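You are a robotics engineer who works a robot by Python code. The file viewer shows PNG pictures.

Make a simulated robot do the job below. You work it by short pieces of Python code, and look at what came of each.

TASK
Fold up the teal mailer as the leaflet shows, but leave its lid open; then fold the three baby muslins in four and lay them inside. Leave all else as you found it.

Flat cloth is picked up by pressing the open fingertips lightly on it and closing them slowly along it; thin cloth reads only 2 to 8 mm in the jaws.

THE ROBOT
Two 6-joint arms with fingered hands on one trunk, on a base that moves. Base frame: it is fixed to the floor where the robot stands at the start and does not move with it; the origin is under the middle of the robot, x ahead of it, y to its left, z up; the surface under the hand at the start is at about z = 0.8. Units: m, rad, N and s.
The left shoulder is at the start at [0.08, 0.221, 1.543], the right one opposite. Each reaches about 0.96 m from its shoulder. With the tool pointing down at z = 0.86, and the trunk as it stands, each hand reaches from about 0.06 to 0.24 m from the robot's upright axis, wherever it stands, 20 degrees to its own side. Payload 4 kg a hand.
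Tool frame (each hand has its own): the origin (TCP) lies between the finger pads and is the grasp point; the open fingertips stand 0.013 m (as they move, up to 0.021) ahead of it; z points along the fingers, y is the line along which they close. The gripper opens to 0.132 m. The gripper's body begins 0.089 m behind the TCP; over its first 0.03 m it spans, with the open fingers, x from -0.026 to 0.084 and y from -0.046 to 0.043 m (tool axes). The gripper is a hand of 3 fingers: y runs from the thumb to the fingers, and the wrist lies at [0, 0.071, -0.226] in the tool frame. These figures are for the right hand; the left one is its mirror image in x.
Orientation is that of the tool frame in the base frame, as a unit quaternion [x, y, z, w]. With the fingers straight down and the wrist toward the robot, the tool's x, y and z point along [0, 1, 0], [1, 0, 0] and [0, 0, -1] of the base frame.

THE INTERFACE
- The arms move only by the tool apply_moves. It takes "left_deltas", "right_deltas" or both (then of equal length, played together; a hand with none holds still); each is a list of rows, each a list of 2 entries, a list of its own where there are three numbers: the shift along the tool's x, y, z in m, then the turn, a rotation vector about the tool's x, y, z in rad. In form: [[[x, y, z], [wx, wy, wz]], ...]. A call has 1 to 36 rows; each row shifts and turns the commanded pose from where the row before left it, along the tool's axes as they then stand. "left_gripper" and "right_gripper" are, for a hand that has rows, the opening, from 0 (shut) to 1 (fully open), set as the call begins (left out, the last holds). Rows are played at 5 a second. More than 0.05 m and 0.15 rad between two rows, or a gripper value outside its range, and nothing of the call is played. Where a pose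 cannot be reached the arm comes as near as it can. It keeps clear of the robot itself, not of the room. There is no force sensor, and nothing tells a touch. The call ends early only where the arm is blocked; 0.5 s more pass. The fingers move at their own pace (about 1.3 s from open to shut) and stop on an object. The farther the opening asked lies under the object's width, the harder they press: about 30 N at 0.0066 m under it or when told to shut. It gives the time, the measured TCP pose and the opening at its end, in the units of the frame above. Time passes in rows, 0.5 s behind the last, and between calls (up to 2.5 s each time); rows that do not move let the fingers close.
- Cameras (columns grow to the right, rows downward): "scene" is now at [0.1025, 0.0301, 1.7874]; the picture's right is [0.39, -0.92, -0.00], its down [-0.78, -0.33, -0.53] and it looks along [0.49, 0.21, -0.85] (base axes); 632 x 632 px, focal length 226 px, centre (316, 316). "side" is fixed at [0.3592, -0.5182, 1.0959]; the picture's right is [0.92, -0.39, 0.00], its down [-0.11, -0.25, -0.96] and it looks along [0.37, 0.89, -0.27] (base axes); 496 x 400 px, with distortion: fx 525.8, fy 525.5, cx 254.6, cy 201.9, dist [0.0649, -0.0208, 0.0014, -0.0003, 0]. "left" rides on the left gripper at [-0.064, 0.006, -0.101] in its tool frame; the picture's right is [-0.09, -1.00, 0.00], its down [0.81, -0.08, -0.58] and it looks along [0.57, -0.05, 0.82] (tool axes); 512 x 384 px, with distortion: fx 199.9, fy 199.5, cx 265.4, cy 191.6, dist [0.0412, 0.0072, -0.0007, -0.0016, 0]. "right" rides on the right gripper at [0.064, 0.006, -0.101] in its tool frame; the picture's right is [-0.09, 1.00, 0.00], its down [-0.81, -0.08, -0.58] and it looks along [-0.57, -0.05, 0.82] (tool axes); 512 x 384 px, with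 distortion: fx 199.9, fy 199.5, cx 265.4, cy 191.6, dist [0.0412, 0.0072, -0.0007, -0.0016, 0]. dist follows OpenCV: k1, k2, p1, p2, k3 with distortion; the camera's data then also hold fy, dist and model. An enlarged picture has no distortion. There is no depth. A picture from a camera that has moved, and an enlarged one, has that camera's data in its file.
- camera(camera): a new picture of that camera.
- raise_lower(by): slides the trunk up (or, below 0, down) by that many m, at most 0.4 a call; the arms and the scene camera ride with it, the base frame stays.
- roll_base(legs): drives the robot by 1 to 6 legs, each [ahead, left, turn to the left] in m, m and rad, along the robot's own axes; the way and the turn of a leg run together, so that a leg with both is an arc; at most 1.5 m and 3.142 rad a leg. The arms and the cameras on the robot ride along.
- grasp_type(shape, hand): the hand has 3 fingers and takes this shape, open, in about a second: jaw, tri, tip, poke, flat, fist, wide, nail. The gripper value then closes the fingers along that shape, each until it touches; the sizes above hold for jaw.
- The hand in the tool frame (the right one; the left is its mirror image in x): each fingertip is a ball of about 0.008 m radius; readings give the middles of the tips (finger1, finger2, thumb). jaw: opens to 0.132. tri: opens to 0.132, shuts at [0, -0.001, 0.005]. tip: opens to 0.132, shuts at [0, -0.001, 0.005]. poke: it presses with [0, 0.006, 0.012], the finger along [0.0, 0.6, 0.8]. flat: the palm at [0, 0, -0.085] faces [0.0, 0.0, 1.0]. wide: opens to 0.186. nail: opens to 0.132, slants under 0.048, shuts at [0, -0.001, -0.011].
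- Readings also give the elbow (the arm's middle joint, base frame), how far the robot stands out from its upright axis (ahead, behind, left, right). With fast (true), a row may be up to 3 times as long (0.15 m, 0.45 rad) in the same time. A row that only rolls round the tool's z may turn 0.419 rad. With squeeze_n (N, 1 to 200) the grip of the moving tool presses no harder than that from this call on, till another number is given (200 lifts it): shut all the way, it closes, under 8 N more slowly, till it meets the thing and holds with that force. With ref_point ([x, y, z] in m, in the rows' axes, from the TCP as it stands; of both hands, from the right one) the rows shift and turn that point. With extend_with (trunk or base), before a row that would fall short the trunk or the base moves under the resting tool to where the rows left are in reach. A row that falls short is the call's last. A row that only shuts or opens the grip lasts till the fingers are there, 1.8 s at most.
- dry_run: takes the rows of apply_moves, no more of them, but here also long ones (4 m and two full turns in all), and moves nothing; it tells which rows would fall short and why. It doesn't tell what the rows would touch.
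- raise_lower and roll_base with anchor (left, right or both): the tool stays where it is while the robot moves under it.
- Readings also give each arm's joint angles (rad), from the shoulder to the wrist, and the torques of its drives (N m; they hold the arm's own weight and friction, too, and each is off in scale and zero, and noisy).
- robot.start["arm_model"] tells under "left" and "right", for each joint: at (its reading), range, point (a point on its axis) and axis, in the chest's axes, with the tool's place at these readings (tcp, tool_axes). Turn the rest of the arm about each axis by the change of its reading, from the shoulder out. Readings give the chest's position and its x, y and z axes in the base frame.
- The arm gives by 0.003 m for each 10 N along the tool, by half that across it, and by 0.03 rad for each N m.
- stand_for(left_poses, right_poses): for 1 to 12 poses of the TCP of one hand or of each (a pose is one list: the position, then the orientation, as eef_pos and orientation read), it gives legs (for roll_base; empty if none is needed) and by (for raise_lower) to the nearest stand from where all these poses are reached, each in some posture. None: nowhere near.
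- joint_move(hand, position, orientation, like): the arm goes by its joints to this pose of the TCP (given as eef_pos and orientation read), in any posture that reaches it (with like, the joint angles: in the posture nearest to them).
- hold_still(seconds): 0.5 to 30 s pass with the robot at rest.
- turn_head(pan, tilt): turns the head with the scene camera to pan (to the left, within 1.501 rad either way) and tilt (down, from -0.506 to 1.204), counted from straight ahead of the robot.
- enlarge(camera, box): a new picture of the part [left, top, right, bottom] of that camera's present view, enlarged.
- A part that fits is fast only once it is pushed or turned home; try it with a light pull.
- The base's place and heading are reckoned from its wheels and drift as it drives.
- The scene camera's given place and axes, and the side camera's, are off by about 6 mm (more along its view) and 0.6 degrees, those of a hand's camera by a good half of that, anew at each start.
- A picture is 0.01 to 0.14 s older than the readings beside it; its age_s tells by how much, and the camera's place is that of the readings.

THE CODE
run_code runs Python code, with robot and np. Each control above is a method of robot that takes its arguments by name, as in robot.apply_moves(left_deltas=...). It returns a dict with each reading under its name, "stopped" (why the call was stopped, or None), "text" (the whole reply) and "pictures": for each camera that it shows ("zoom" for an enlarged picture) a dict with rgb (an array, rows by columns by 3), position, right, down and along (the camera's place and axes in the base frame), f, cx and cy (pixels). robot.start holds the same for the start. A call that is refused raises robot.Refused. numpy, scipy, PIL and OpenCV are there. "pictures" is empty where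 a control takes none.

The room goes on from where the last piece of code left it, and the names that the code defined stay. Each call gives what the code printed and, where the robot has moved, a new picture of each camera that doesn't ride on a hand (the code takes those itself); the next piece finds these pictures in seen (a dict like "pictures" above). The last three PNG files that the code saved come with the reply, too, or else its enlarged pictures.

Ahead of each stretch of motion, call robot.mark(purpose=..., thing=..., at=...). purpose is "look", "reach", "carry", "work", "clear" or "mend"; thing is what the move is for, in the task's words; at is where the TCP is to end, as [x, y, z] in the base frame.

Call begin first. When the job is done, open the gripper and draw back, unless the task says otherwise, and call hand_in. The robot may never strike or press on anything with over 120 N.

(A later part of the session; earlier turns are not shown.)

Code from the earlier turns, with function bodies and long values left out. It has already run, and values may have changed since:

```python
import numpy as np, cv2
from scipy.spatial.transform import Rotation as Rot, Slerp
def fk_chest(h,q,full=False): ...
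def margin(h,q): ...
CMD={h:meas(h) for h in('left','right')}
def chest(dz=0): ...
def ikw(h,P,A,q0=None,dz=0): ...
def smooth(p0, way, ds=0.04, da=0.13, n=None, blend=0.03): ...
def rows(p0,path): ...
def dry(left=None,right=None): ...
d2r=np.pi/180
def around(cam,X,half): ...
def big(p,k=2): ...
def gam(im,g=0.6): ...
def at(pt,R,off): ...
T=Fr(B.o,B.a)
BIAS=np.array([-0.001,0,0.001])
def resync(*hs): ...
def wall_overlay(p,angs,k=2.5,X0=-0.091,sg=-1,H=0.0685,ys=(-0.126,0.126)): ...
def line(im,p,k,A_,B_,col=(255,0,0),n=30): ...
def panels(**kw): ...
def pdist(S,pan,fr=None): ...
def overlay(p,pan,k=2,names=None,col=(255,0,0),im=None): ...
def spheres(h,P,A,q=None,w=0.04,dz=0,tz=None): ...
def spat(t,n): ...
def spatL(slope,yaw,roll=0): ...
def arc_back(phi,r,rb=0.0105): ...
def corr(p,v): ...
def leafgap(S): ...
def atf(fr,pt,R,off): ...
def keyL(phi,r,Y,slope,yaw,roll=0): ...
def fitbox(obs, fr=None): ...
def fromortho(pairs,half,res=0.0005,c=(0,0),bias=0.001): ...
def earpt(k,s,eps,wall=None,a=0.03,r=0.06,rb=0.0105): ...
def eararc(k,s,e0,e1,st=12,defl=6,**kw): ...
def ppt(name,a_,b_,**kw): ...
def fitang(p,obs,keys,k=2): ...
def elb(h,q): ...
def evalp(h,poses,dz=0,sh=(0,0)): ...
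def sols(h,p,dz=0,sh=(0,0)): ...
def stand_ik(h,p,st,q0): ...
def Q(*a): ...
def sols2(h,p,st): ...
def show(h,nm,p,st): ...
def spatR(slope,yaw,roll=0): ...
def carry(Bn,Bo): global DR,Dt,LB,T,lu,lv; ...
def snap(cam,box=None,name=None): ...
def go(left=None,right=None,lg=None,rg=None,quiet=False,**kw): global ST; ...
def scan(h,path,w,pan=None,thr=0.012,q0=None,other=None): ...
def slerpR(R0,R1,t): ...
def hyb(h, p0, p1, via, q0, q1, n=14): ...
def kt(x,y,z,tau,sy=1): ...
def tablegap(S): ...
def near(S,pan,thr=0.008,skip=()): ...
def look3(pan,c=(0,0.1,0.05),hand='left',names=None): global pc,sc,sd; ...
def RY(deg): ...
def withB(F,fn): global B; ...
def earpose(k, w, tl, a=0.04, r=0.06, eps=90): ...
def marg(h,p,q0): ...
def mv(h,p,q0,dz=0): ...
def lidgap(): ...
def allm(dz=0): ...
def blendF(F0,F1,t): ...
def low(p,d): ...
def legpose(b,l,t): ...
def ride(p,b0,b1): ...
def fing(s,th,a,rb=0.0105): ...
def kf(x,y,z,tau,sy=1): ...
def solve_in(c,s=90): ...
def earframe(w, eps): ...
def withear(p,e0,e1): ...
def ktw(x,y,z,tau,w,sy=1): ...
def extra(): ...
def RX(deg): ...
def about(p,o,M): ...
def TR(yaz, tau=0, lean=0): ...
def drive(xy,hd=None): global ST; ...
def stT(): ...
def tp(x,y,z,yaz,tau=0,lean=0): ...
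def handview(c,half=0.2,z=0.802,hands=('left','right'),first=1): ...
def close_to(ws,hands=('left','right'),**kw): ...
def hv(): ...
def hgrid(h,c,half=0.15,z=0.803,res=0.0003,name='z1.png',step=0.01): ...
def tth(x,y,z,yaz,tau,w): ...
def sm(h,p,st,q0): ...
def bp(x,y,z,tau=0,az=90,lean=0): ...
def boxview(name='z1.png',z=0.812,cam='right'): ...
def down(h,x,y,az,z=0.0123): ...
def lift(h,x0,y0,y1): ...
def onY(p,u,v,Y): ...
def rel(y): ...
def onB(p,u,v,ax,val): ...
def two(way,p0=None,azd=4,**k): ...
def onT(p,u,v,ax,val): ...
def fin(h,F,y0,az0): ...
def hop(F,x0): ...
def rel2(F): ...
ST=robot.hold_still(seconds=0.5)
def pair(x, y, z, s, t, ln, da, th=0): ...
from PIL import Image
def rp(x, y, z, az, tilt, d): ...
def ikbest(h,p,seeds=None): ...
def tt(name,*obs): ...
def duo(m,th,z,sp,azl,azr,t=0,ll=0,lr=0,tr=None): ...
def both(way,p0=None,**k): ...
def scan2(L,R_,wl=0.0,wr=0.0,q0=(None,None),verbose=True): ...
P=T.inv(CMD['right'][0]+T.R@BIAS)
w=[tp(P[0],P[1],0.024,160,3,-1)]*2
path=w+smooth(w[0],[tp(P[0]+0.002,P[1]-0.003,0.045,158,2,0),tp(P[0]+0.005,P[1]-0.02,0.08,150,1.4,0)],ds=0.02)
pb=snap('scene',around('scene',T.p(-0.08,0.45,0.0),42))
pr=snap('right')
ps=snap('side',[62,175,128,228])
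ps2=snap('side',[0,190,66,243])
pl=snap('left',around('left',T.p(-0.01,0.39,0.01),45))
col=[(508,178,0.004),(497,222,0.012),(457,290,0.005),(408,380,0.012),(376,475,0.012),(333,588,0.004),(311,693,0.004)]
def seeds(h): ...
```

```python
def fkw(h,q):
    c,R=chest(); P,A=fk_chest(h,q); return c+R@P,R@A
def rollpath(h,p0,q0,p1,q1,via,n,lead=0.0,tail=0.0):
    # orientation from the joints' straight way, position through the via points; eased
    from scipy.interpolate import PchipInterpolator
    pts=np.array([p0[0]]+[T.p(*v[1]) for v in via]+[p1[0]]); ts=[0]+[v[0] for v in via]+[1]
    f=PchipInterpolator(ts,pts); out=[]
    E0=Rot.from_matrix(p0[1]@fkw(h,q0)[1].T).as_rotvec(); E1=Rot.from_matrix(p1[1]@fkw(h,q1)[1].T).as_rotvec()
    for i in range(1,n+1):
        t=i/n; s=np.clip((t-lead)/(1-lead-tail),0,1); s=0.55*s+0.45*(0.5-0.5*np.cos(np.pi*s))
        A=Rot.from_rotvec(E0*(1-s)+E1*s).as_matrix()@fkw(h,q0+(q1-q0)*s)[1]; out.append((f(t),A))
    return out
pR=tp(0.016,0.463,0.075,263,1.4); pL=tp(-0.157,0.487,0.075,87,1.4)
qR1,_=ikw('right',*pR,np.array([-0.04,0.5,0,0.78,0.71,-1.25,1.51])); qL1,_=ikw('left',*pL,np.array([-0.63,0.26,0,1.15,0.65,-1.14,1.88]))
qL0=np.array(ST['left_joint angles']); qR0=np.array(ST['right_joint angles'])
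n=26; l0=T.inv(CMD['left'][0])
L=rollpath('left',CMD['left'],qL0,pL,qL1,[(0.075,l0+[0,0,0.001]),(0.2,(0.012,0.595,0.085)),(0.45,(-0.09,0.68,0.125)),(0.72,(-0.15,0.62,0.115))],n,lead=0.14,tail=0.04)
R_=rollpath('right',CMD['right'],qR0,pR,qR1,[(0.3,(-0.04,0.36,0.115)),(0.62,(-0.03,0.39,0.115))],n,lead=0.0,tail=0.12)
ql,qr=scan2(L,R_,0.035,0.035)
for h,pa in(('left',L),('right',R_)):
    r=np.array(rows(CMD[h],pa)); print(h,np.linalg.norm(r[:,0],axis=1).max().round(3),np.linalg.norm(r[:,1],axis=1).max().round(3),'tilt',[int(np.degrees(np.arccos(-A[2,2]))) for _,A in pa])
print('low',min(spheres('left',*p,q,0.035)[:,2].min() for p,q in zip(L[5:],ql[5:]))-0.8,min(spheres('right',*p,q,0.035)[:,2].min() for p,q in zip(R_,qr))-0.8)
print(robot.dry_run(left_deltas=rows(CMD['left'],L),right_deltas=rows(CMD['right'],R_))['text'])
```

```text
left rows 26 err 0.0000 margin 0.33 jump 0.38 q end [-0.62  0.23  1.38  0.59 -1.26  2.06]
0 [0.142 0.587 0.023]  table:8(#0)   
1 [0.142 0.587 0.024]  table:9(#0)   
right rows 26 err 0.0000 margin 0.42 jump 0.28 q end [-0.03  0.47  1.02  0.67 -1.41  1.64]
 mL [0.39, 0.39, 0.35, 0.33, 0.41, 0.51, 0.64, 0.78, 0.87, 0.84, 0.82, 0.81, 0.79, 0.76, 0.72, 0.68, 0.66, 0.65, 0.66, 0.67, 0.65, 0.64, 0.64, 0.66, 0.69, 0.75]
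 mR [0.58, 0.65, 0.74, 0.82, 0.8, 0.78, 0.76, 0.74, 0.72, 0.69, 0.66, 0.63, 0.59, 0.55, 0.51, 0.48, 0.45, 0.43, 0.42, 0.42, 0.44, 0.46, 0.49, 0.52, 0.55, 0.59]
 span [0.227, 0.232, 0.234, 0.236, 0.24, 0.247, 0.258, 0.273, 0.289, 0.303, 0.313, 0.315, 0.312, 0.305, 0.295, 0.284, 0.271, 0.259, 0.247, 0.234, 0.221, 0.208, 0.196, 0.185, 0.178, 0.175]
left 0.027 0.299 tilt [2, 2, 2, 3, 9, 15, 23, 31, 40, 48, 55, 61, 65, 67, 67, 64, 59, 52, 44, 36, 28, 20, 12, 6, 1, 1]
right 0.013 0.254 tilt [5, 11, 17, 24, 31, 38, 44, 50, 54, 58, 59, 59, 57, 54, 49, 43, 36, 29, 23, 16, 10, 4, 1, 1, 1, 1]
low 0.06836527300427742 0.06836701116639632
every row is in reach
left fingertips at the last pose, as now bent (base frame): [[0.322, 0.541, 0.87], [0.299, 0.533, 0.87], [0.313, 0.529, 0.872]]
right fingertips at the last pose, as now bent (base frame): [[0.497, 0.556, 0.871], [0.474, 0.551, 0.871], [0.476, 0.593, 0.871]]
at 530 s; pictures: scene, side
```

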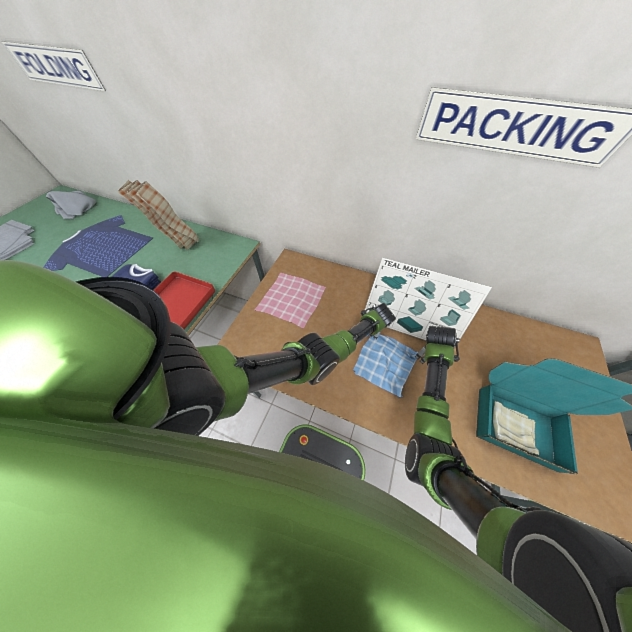

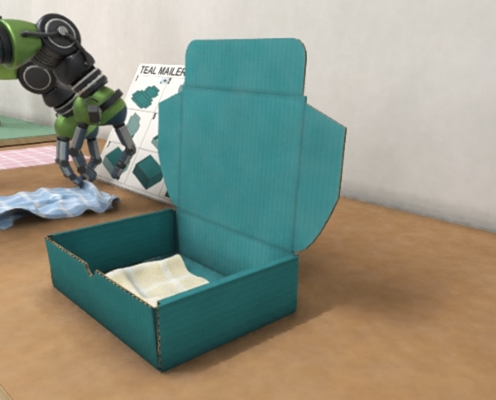

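```python
robot.mark(purpose='reach',thing='blue muslin',at=pR[0].tolist())
go(L,R_,lg=0.035/0.132,rg=0.035/0.132,quiet=True,fast=True); stT(); hv()
pb=snap('scene',around('scene',T.p(-0.08,0.47,0.0),42)); Image.fromarray(big({'rgb':gam(pb['rgb'],0.9)},1.5)).save('z3.png')
```

```text
l tcp [-0.1555  0.487   0.0752] off mm [0.5 0.  1.2] rot [ 0.005  0.003 -0.   ] w 0.036 tips [[-0.1421, 0.5123, 0.0714], [-0.166, 0.5136, 0.0709], [-0.1569, 0.4608, 0.0708]]
   q [-0.623, 0.227, 0.0, 1.391, 0.579, -1.269, 2.066] tq [-0.59, 13.89, -0.11, 7.44, 0.49, 0.33, -0.23]
r tcp [0.0168 0.4628 0.0752] off mm [-0.2 -0.2  1.2] rot [0.    0.001 0.003] w 0.0353 tips [[0.026, 0.4361, 0.0702], [0.0019, 0.4387, 0.0709], [0.0204, 0.4885, 0.0704]]
   q [-0.033, 0.456, 0.0, 1.056, 0.672, -1.429, 1.651] tq [-0.88, 18.75, -1.28, 6.38, 0.54, 0.13, -0.13]
t 535.5 stopped None
at 536 s; pictures: scene, side, z1.png, z2.png, z3.png
```

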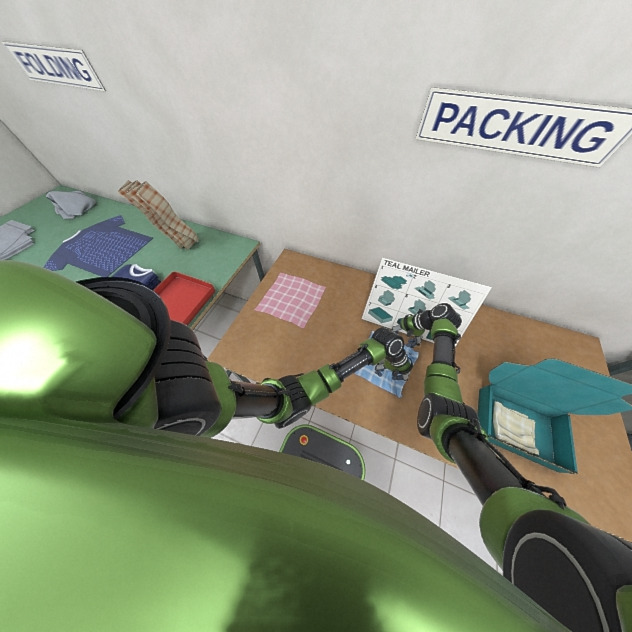

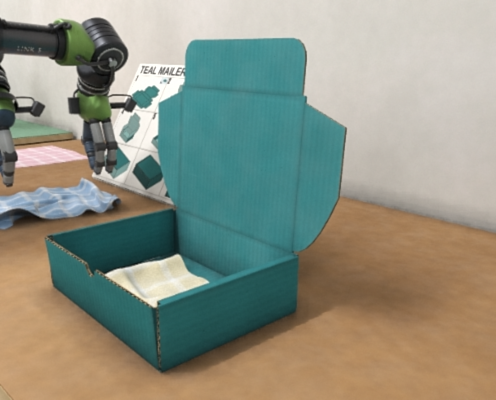

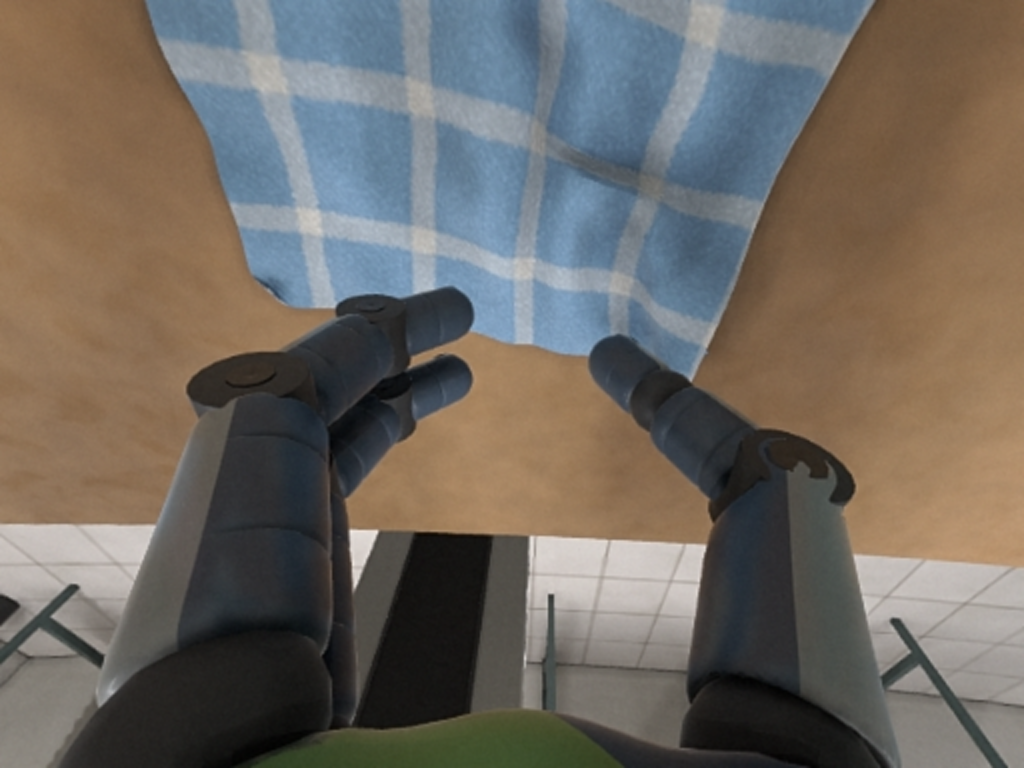

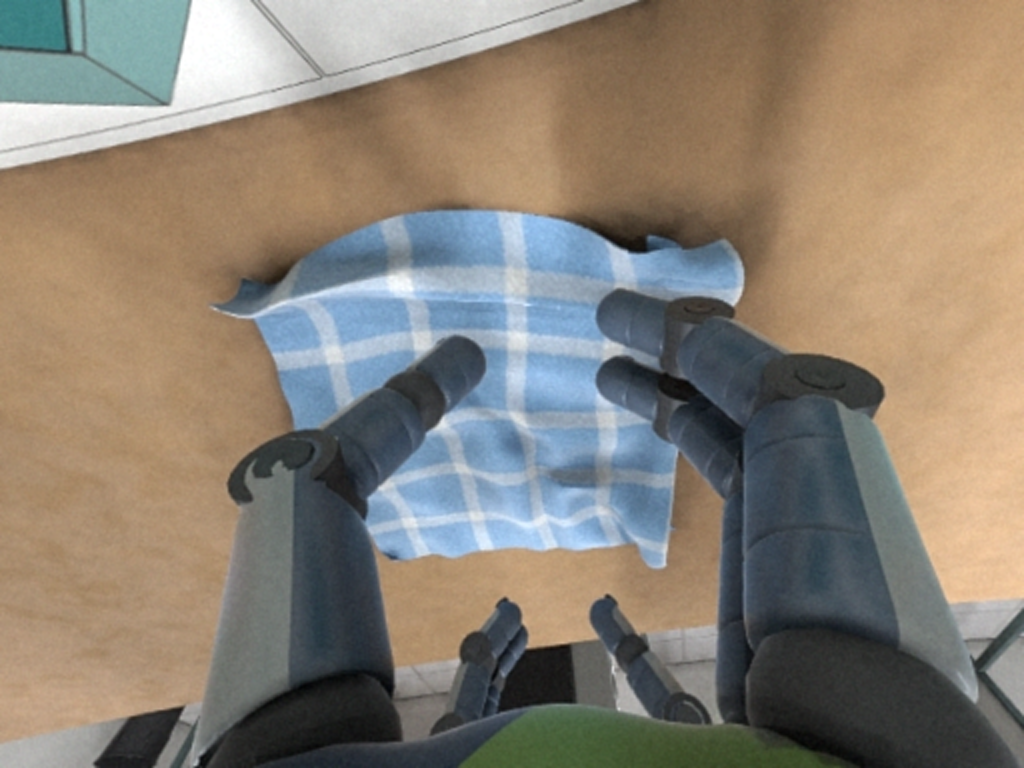

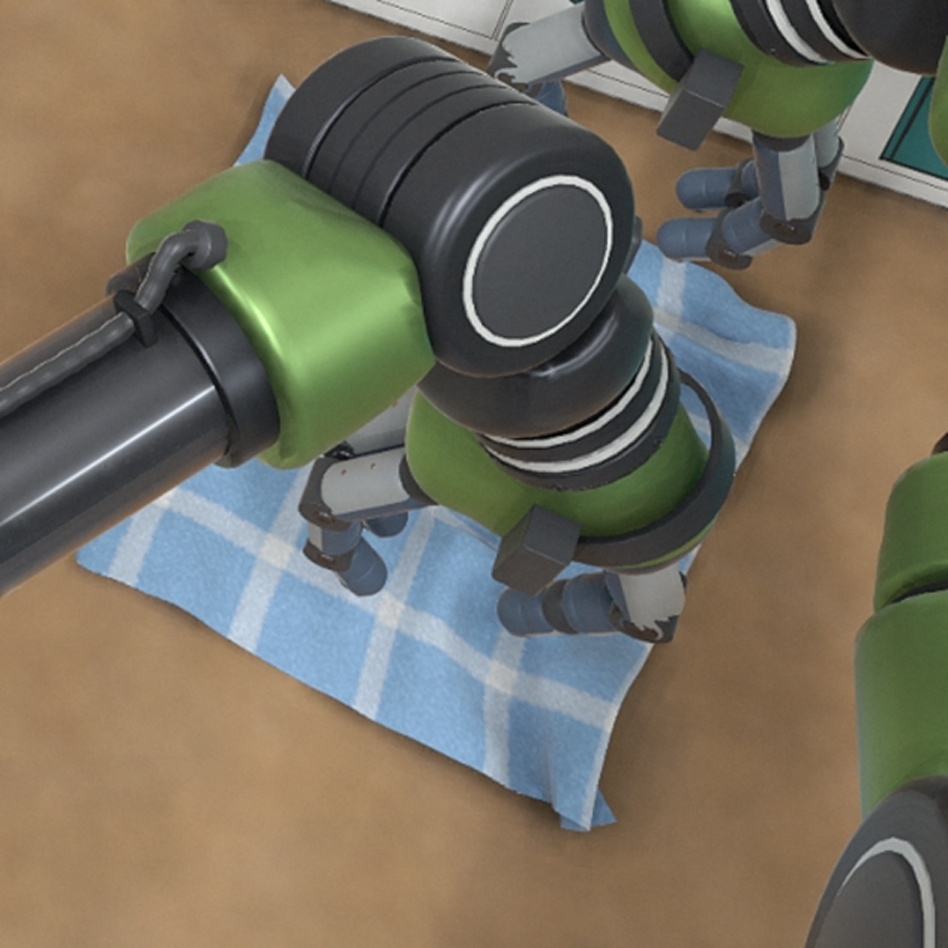

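```python
pl=snap('left'); pr=snap('right')
tt('near cross',(pl,262,134),(pr,270.5,260.5)); tt('near edge',(pl,262,171.5),(pr,274,274.5)); tt('2nd row',(pl,269,68),(pr,267,240))
for u,v in((524,268),(524,343),(423,240),(621,284),(238,215),(712,335)): print('L',onT(pl,u/2,v/2,2,0.004))
for z in(0.004,0.015):
    print(z,[onT(pr,u/2,v/2,2,z).tolist() for u,v in((510,212),(516,284),(515,342),(400,283),(624,292),(738,292),(660,242))])
ps=snap('side',[40,160,130,233]); Image.fromarray(big({'rgb':gam(ps['rgb'],0.8)},2)).save('z1.png')
p2=snap('right',[230,90,390,210]); Image.fromarray(big(p2,2)).save('z2.png')
```

```text
near cross [-0.1494  0.4912  0.0068] [0.9 0.5]
near edge [-0.1876  0.4917  0.0038] [0.9 0.6]
2nd row [-0.1014  0.4868  0.013 ] [2.1 1.2]
L [-0.15   0.492  0.004]
L [-0.188  0.491  0.004]
L [-0.141  0.535  0.004]
L [-0.155  0.449  0.004]
L [-0.136  0.608  0.004]
L [-0.178  0.402  0.004]
0.004 [[0.046, 0.464, 0.004], [0.016, 0.469, 0.004], [-0.012, 0.476, 0.004], [0.028, 0.518, 0.004], [0.002, 0.422, 0.004], [-0.01, 0.371, 0.004], [0.021, 0.405, 0.004]]
0.015 [[0.048, 0.463, 0.015], [0.02, 0.468, 0.015], [-0.006, 0.474, 0.015], [0.031, 0.514, 0.015], [0.007, 0.424, 0.015], [-0.004, 0.376, 0.015], [0.024, 0.408, 0.015]]
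at 536 s; pictures: z1.png, z2.png
```

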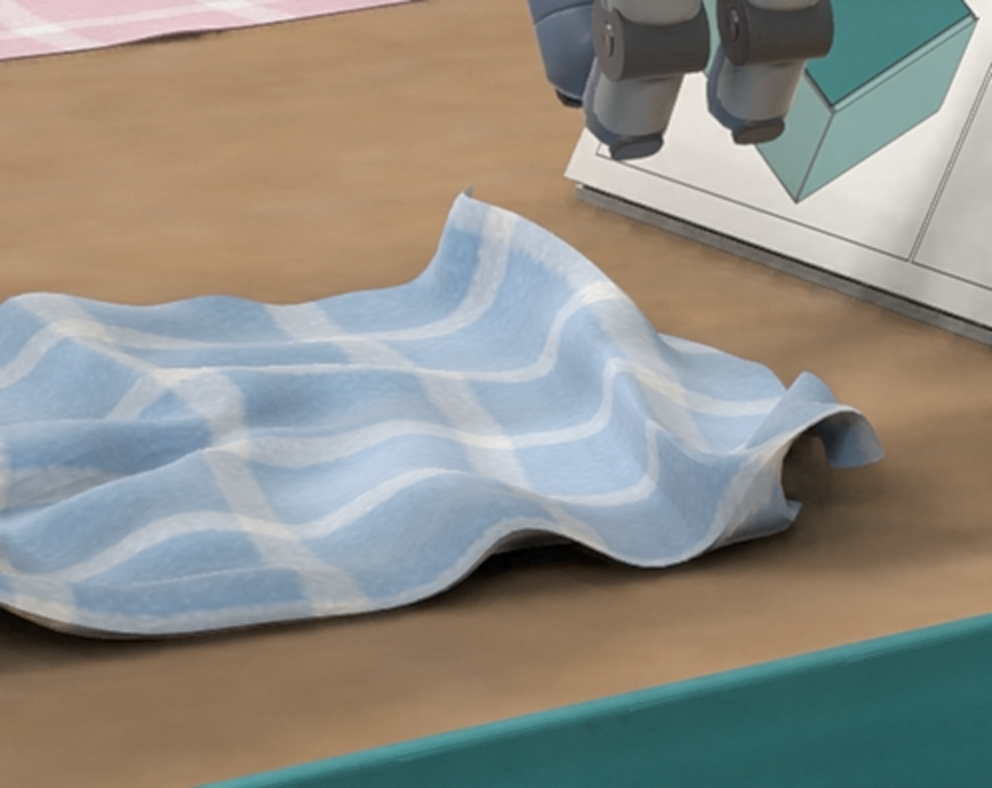

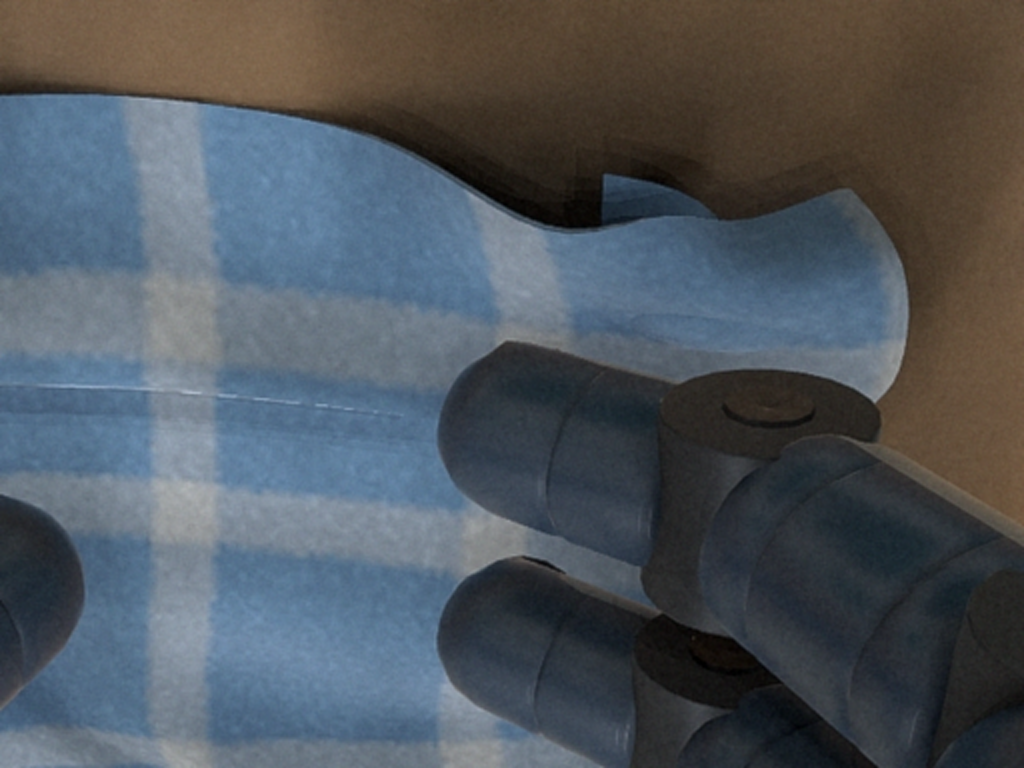

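```python
eR=tp(0.025,0.4615,0.012,261,1.4); eL=tp(-0.163,0.4867,0.012,83,1.4)
L,R_=both([(tp(-0.163,0.4867,0.036,83,1.4),tp(0.025,0.4615,0.036,261,1.4)),(eL,eR)],ds=0.016,blend=0.01)
ql,qr=scan2(L,R_,0.035,0.035); lgp=leafgap(spheres('right',*eR,qr[-1],0.035)); print('leaflet gap',lgp)
if lgp>0.015:
    robot.mark(purpose='reach',thing='blue muslin',at=eR[0].tolist())
    go(L,R_,quiet=True); stT()
    go([eL]*8,[eR]*8,lg=0,rg=0,squeeze_n=30,quiet=True); stT(); hv()
    ps=snap('side',[0,150,140,263]); Image.fromarray(big({'rgb':gam(ps['rgb'],0.8)},2)).save('z3.png')
```

```text
left rows 5 err 0.0000 margin 0.76 jump 0.06 q end [-0.62  0.26  1.15  0.65 -1.14  1.87]
3 [-0.043  0.489  0.019]  table:5(#0)   
4 [-0.043  0.489  0.011]  table:-3(#0)   
right rows 5 err 0.0000 margin 0.59 jump 0.11 q end [-0.03  0.59  0.62  0.72 -1.18  1.48]
3 [0.146 0.469 0.019]  table:5(#0)   
4 [0.146 0.469 0.011]  table:-3(#0)   
 mL [0.76, 0.78, 0.81, 0.85, 0.87]
 mR [0.62, 0.68, 0.74, 0.65, 0.59]
 span [0.178, 0.184, 0.189, 0.19, 0.19]
leaflet gap 0.04563950464996168
l tcp [-0.1611  0.4854  0.015 ] off mm [ 0.9 -1.3  4. ] rot [-0.008  0.001 -0.001] w 0.036 tips [[-0.146, 0.5096, 0.0109], [-0.1697, 0.5126, 0.0103], [-0.1638, 0.4601, 0.0104]]
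   q [-0.623, 0.257, 0.0, 1.171, 0.653, -1.145, 1.88] tq [0.26, 10.55, 0.12, 4.49, -0.27, -0.05, -0.29]
r tcp [0.0265 0.4619 0.015 ] off mm [0.5 0.4 4. ] rot [ 0.007 -0.005  0.005] w 0.0357 tips [[0.0349, 0.435, 0.0099], [0.0109, 0.4384, 0.0105], [0.031, 0.4875, 0.0104]]
   q [-0.028, 0.567, 0.0, 0.684, 0.724, -1.208, 1.494] tq [-0.24, 16.79, -1.37, 4.75, 0.0, 0.04, -0.16]
t 537.2 stopped None
l tcp [-0.1606  0.4861  0.0152] off mm [ 1.4 -0.6  4.2] rot [-0.006  0.001  0.001] w 0.0 tips [[-0.1483, 0.4868, 0.0102], [-0.1723, 0.4898, 0.0104], [-0.1613, 0.4768, 0.01]]
   q [-0.623, 0.257, 0.0, 1.171, 0.649, -1.147, 1.881] tq [-1.02, 10.7, 0.01, 4.14, -0.14, -0.02, -0.18]
r tcp [0.0272 0.4624 0.0157] off mm [1.2 0.9 4.7] rot [ 0.007 -0.005  0.005] w 0.0 tips [[0.0382, 0.4571, 0.0105], [0.015, 0.4612, 0.0108], [0.0287, 0.4698, 0.0115]]
   q [-0.028, 0.567, 0.0, 0.686, 0.723, -1.21, 1.496] tq [-0.11, 15.28, -1.25, 4.16, -0.34, 0.19, -0.08]
t 539.4 stopped None
at 540 s; pictures: scene, side, z1.png, z2.png, z3.png
```

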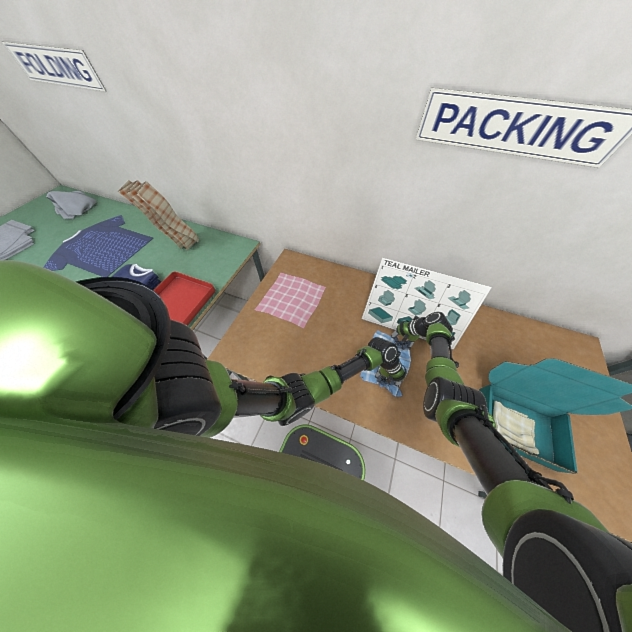

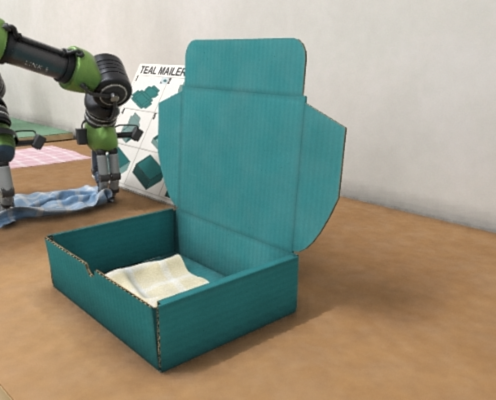

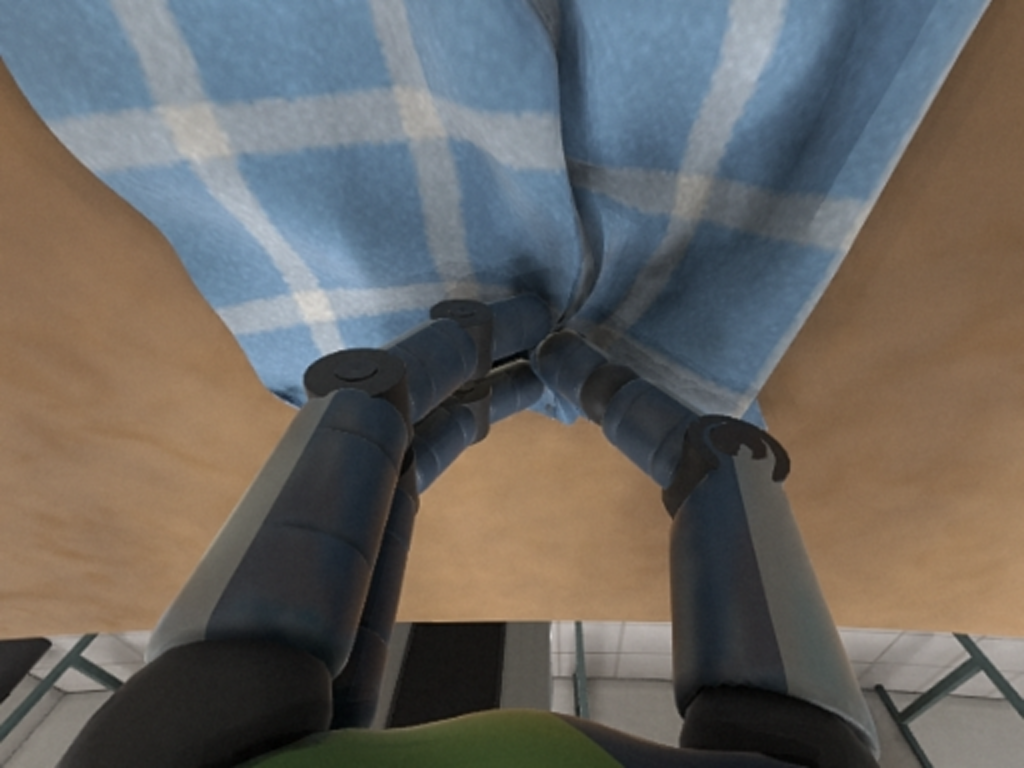

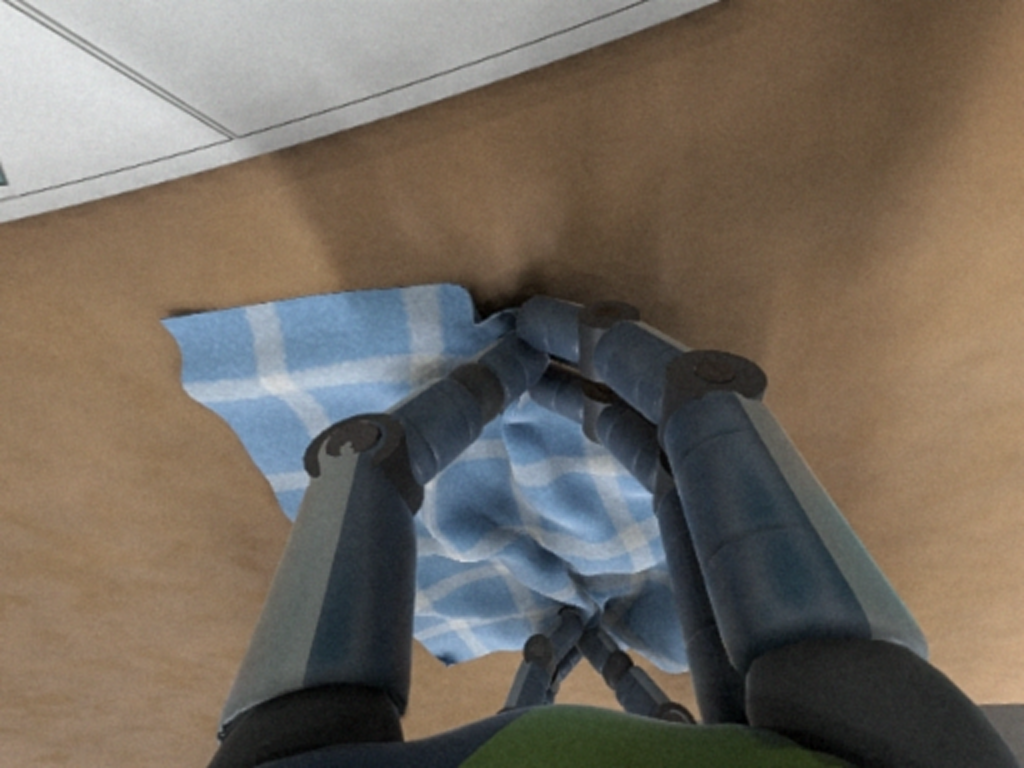

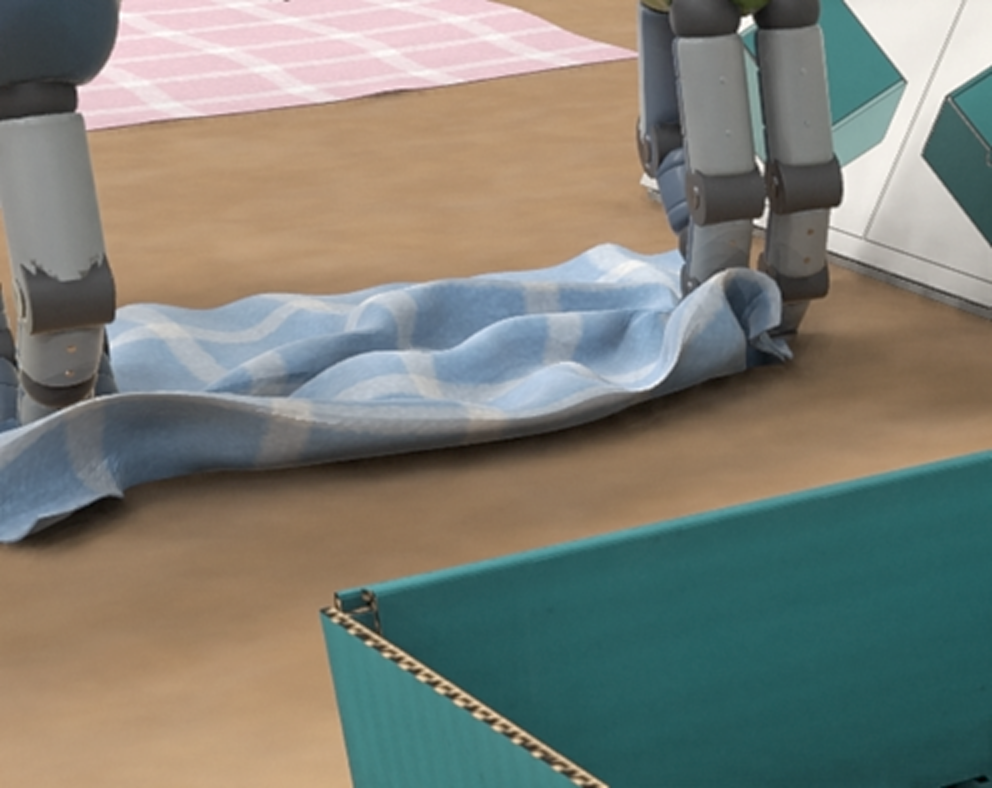

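```python
def lng(m,a,z,sp,t=0):
    # right hand far, left hand near, line toward azimuth a; t>0: wrists lead toward a-90
    u=np.array([np.cos(a*d2r),np.sin(a*d2r)])*sp/2
    return tp(m[0]-u[0],m[1]-u[1],z,a+90,t),tp(m[0]+u[0],m[1]+u[1],z,a+270,-t)
up=[lng((-0.071,0.48),-7.6,0.04,0.192,0),lng((-0.09,0.55),-8,0.12,0.2,-3),lng((-0.108,0.605),-8,0.168,0.204,0)]
L,R_=both(up,ds=0.025); ql,qr=scan2(L,R_); dry(L,R_)
robot.mark(purpose='work',thing='blue muslin',at=up[-1][1][0].tolist())
go(L,R_,quiet=True); stT(); hv()
ps=snap('side',[0,70,160,199]); Image.fromarray(big({'rgb':gam(ps['rgb'],0.8)},2)).save('z3.png')
```

```text
left rows 10 err 0.0000 margin 0.31 jump 0.12 q end [-0.38 -0.03  1.96  0.68 -1.7   1.99]
0 [-0.044  0.491  0.023]  table:9(#0)   
right rows 10 err 0.0000 margin 0.53 jump 0.14 q end [-0.26  0.44  1.33  0.64 -1.48  2.01]
0 [0.145 0.471 0.023]  table:9(#0)   
 mL [0.83, 0.77, 0.7, 0.64, 0.58, 0.52, 0.46, 0.4, 0.34, 0.31]
 mR [0.65, 0.71, 0.67, 0.64, 0.61, 0.58, 0.56, 0.54, 0.53, 0.53]
 span [0.191, 0.193, 0.194, 0.196, 0.198, 0.199, 0.201, 0.202, 0.203, 0.204]
every row is in reach
left fingertips at the last pose, as now bent (base frame): [[0.227, 0.645, 0.963], [0.204, 0.64, 0.964], [0.218, 0.631, 0.965]]
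right fingertips at the last pose, as now bent (base frame): [[0.426, 0.685, 0.964], [0.403, 0.679, 0.964], [0.413, 0.691, 0.965]]
l tcp [-0.208   0.6187  0.168 ] off mm [ 0.1 -0.5  1. ] rot [-0.001  0.002  0.002] w 0.0 tips [[-0.1957, 0.6191, 0.163], [-0.2198, 0.6209, 0.1645], [-0.2099, 0.6091, 0.1653]]
   q [-0.387, -0.035, 0.0, 1.977, 0.679, -1.698, 1.997] tq [-1.25, 8.55, 0.22, 7.24, 0.33, 0.3, -0.18]
r tcp [-0.0066  0.5909  0.1686] off mm [-0.6  0.1  1.6] rot [-0.001  0.002  0.002] w 0.0 tips [[0.0053, 0.5867, 0.1628], [-0.0187, 0.5914, 0.1633], [-0.0051, 0.5965, 0.1641]]
   q [-0.265, 0.426, 0.0, 1.368, 0.634, -1.496, 2.021] tq [-0.83, 18.38, -1.07, 7.06, 0.44, 0.27, -0.05]
t 543.0 stopped None
at 544 s; pictures: scene, side, z1.png, z2.png, z3.png
```

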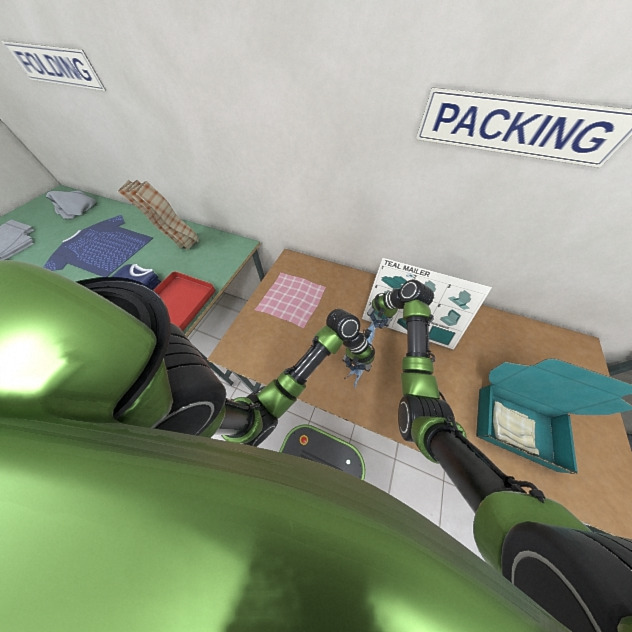

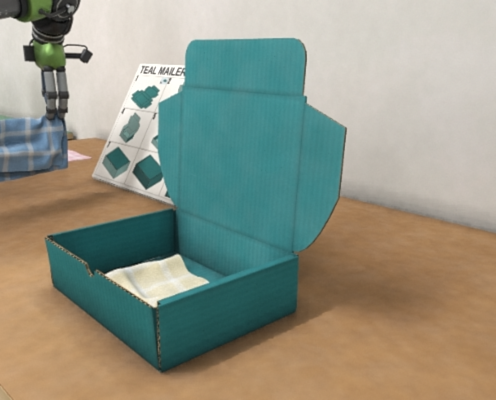

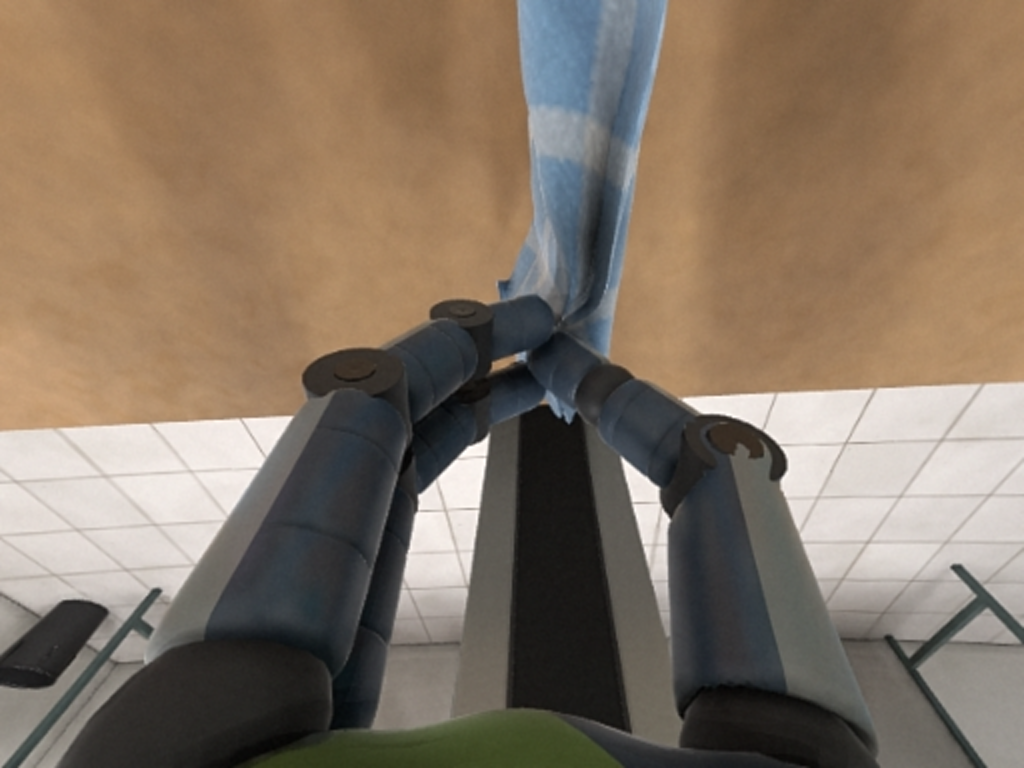

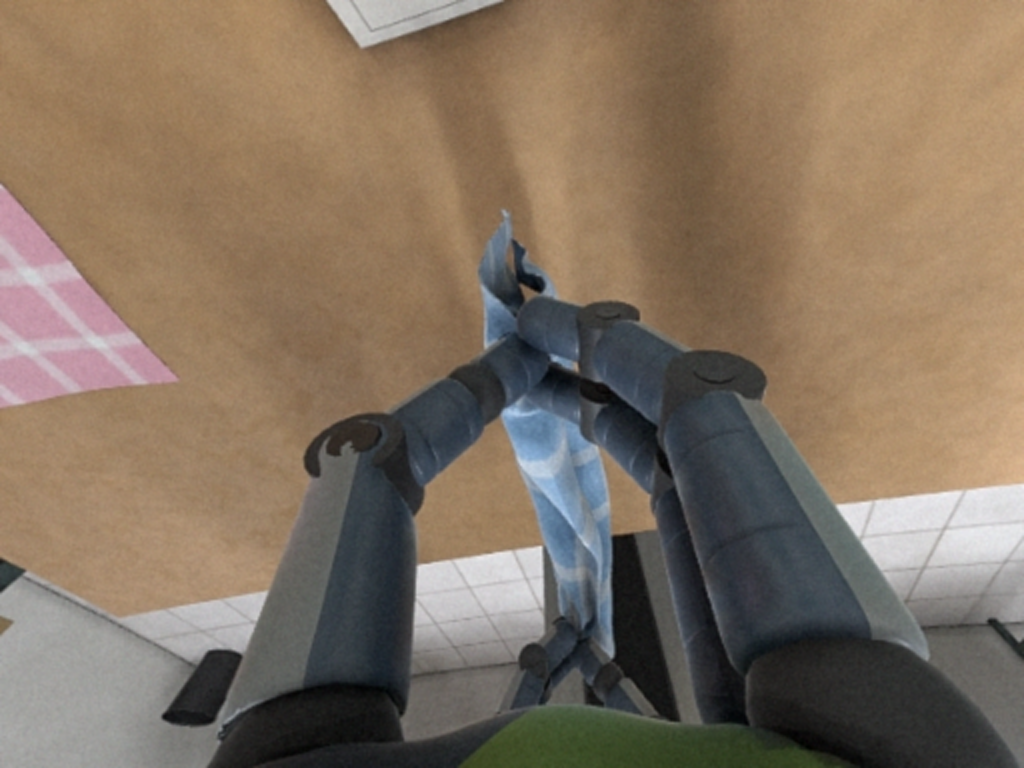

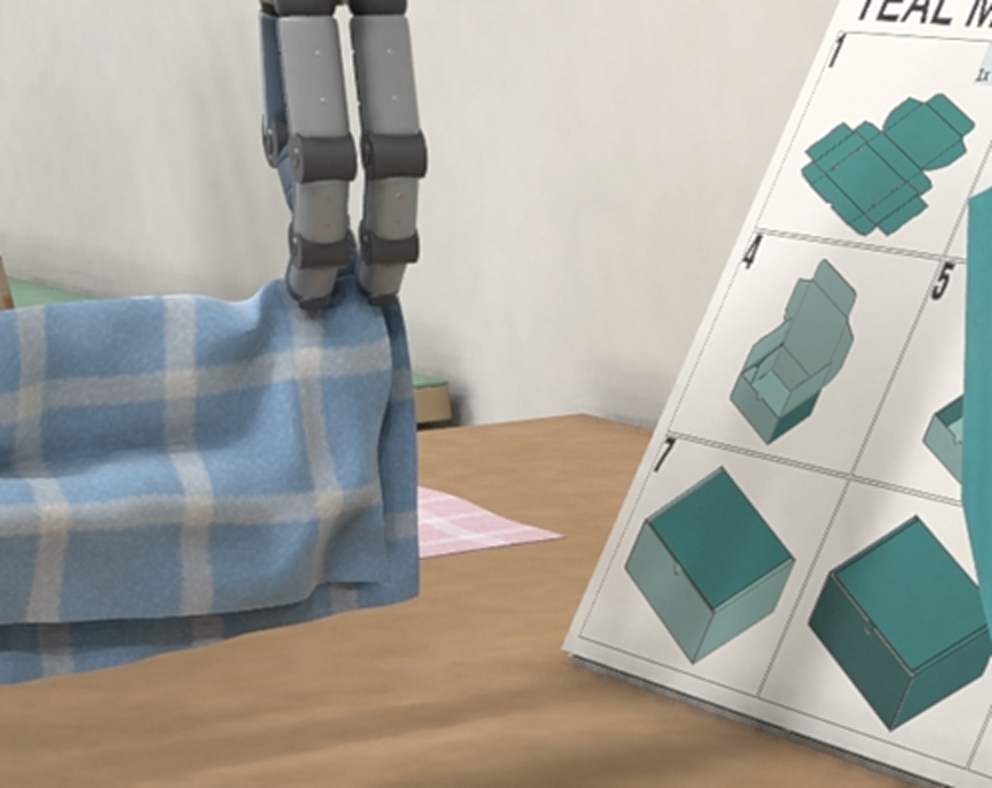

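```python
m0=np.array([-0.108,0.605]); dl=np.array([np.cos(-98*d2r),np.sin(-98*d2r)])
prof=[(0.008,0.142,8),(0.04,0.112,10),(0.072,0.089,14),(0.106,0.062,18),(0.135,0.038,21),(0.152,0.024,21)]
way=[lng(m0+s*dl,-8,z,0.209,t) for s,z,t in prof]
L,R_=both(way,ds=0.022,blend=0.015); ql,qr=scan2(L,R_); dry(L,R_)
robot.mark(purpose='work',thing='blue muslin',at=way[-1][1][0].tolist())
go(L,R_,quiet=True); stT(); hv()
pb=snap('scene',around('scene',T.p(-0.11,0.52,0.0),42)); Image.fromarray(big({'rgb':gam(pb['rgb'],0.9)},1.5)).save('z3.png')
```

```text
left rows 11 err 0.0000 margin 0.33 jump 0.10 q end [-0.89  0.28  1.19  0.25 -1.25  2.27]
8 [-0.109  0.494  0.043]    other 0.027
9 [-0.111  0.477  0.03 ]    other 0.022
10 [-0.112  0.469  0.023]  table:7(#0)   other 0.021
right rows 11 err 0.0000 margin 0.55 jump 0.10 q end [ 0.17  0.41  0.84  1.08 -1.45  1.27]
10 [0.096 0.446 0.023]  table:7(#10)   
 mL [0.33, 0.37, 0.42, 0.47, 0.51, 0.55, 0.59, 0.63, 0.67, 0.73, 0.73]
 mR [0.55, 0.6, 0.61, 0.61, 0.6, 0.6, 0.59, 0.58, 0.57, 0.56, 0.56]
 span [0.206, 0.209, 0.209, 0.209, 0.209, 0.209, 0.209, 0.209, 0.209, 0.209, 0.209]
every row is in reach
left fingertips at the last pose, as now bent (base frame): [[0.257, 0.498, 0.82], [0.234, 0.491, 0.821], [0.248, 0.484, 0.818]]
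right fingertips at the last pose, as now bent (base frame): [[0.462, 0.539, 0.819], [0.438, 0.535, 0.82], [0.448, 0.543, 0.823]]
l tcp [-0.2319  0.4682  0.024 ] off mm [-0.3 -0.8  1. ] rot [ 0.004 -0.001  0.004] w 0.0 tips [[-0.2194, 0.4703, 0.0201], [-0.2435, 0.4717, 0.0209], [-0.2336, 0.4602, 0.0179]]
   q [-0.897, 0.269, 0.0, 1.208, 0.246, -1.253, 2.281] tq [-0.53, 13.58, -0.06, 6.97, 0.21, 0.17, -0.23]
r tcp [-0.0251  0.4392  0.0243] off mm [-0.5 -0.7  1.3] rot [0.003 0.005 0.005] w 0.0 tips [[-0.0129, 0.4373, 0.0179], [-0.0369, 0.4417, 0.019], [-0.0239, 0.4462, 0.0238]]
   q [0.178, 0.394, 0.0, 0.869, 1.075, -1.463, 1.281] tq [-0.8, 17.05, -1.26, 6.52, 0.69, -0.19, -0.07]
t 549.6 stopped None
at 550 s; pictures: scene, side, z1.png, z2.png, z3.png
```

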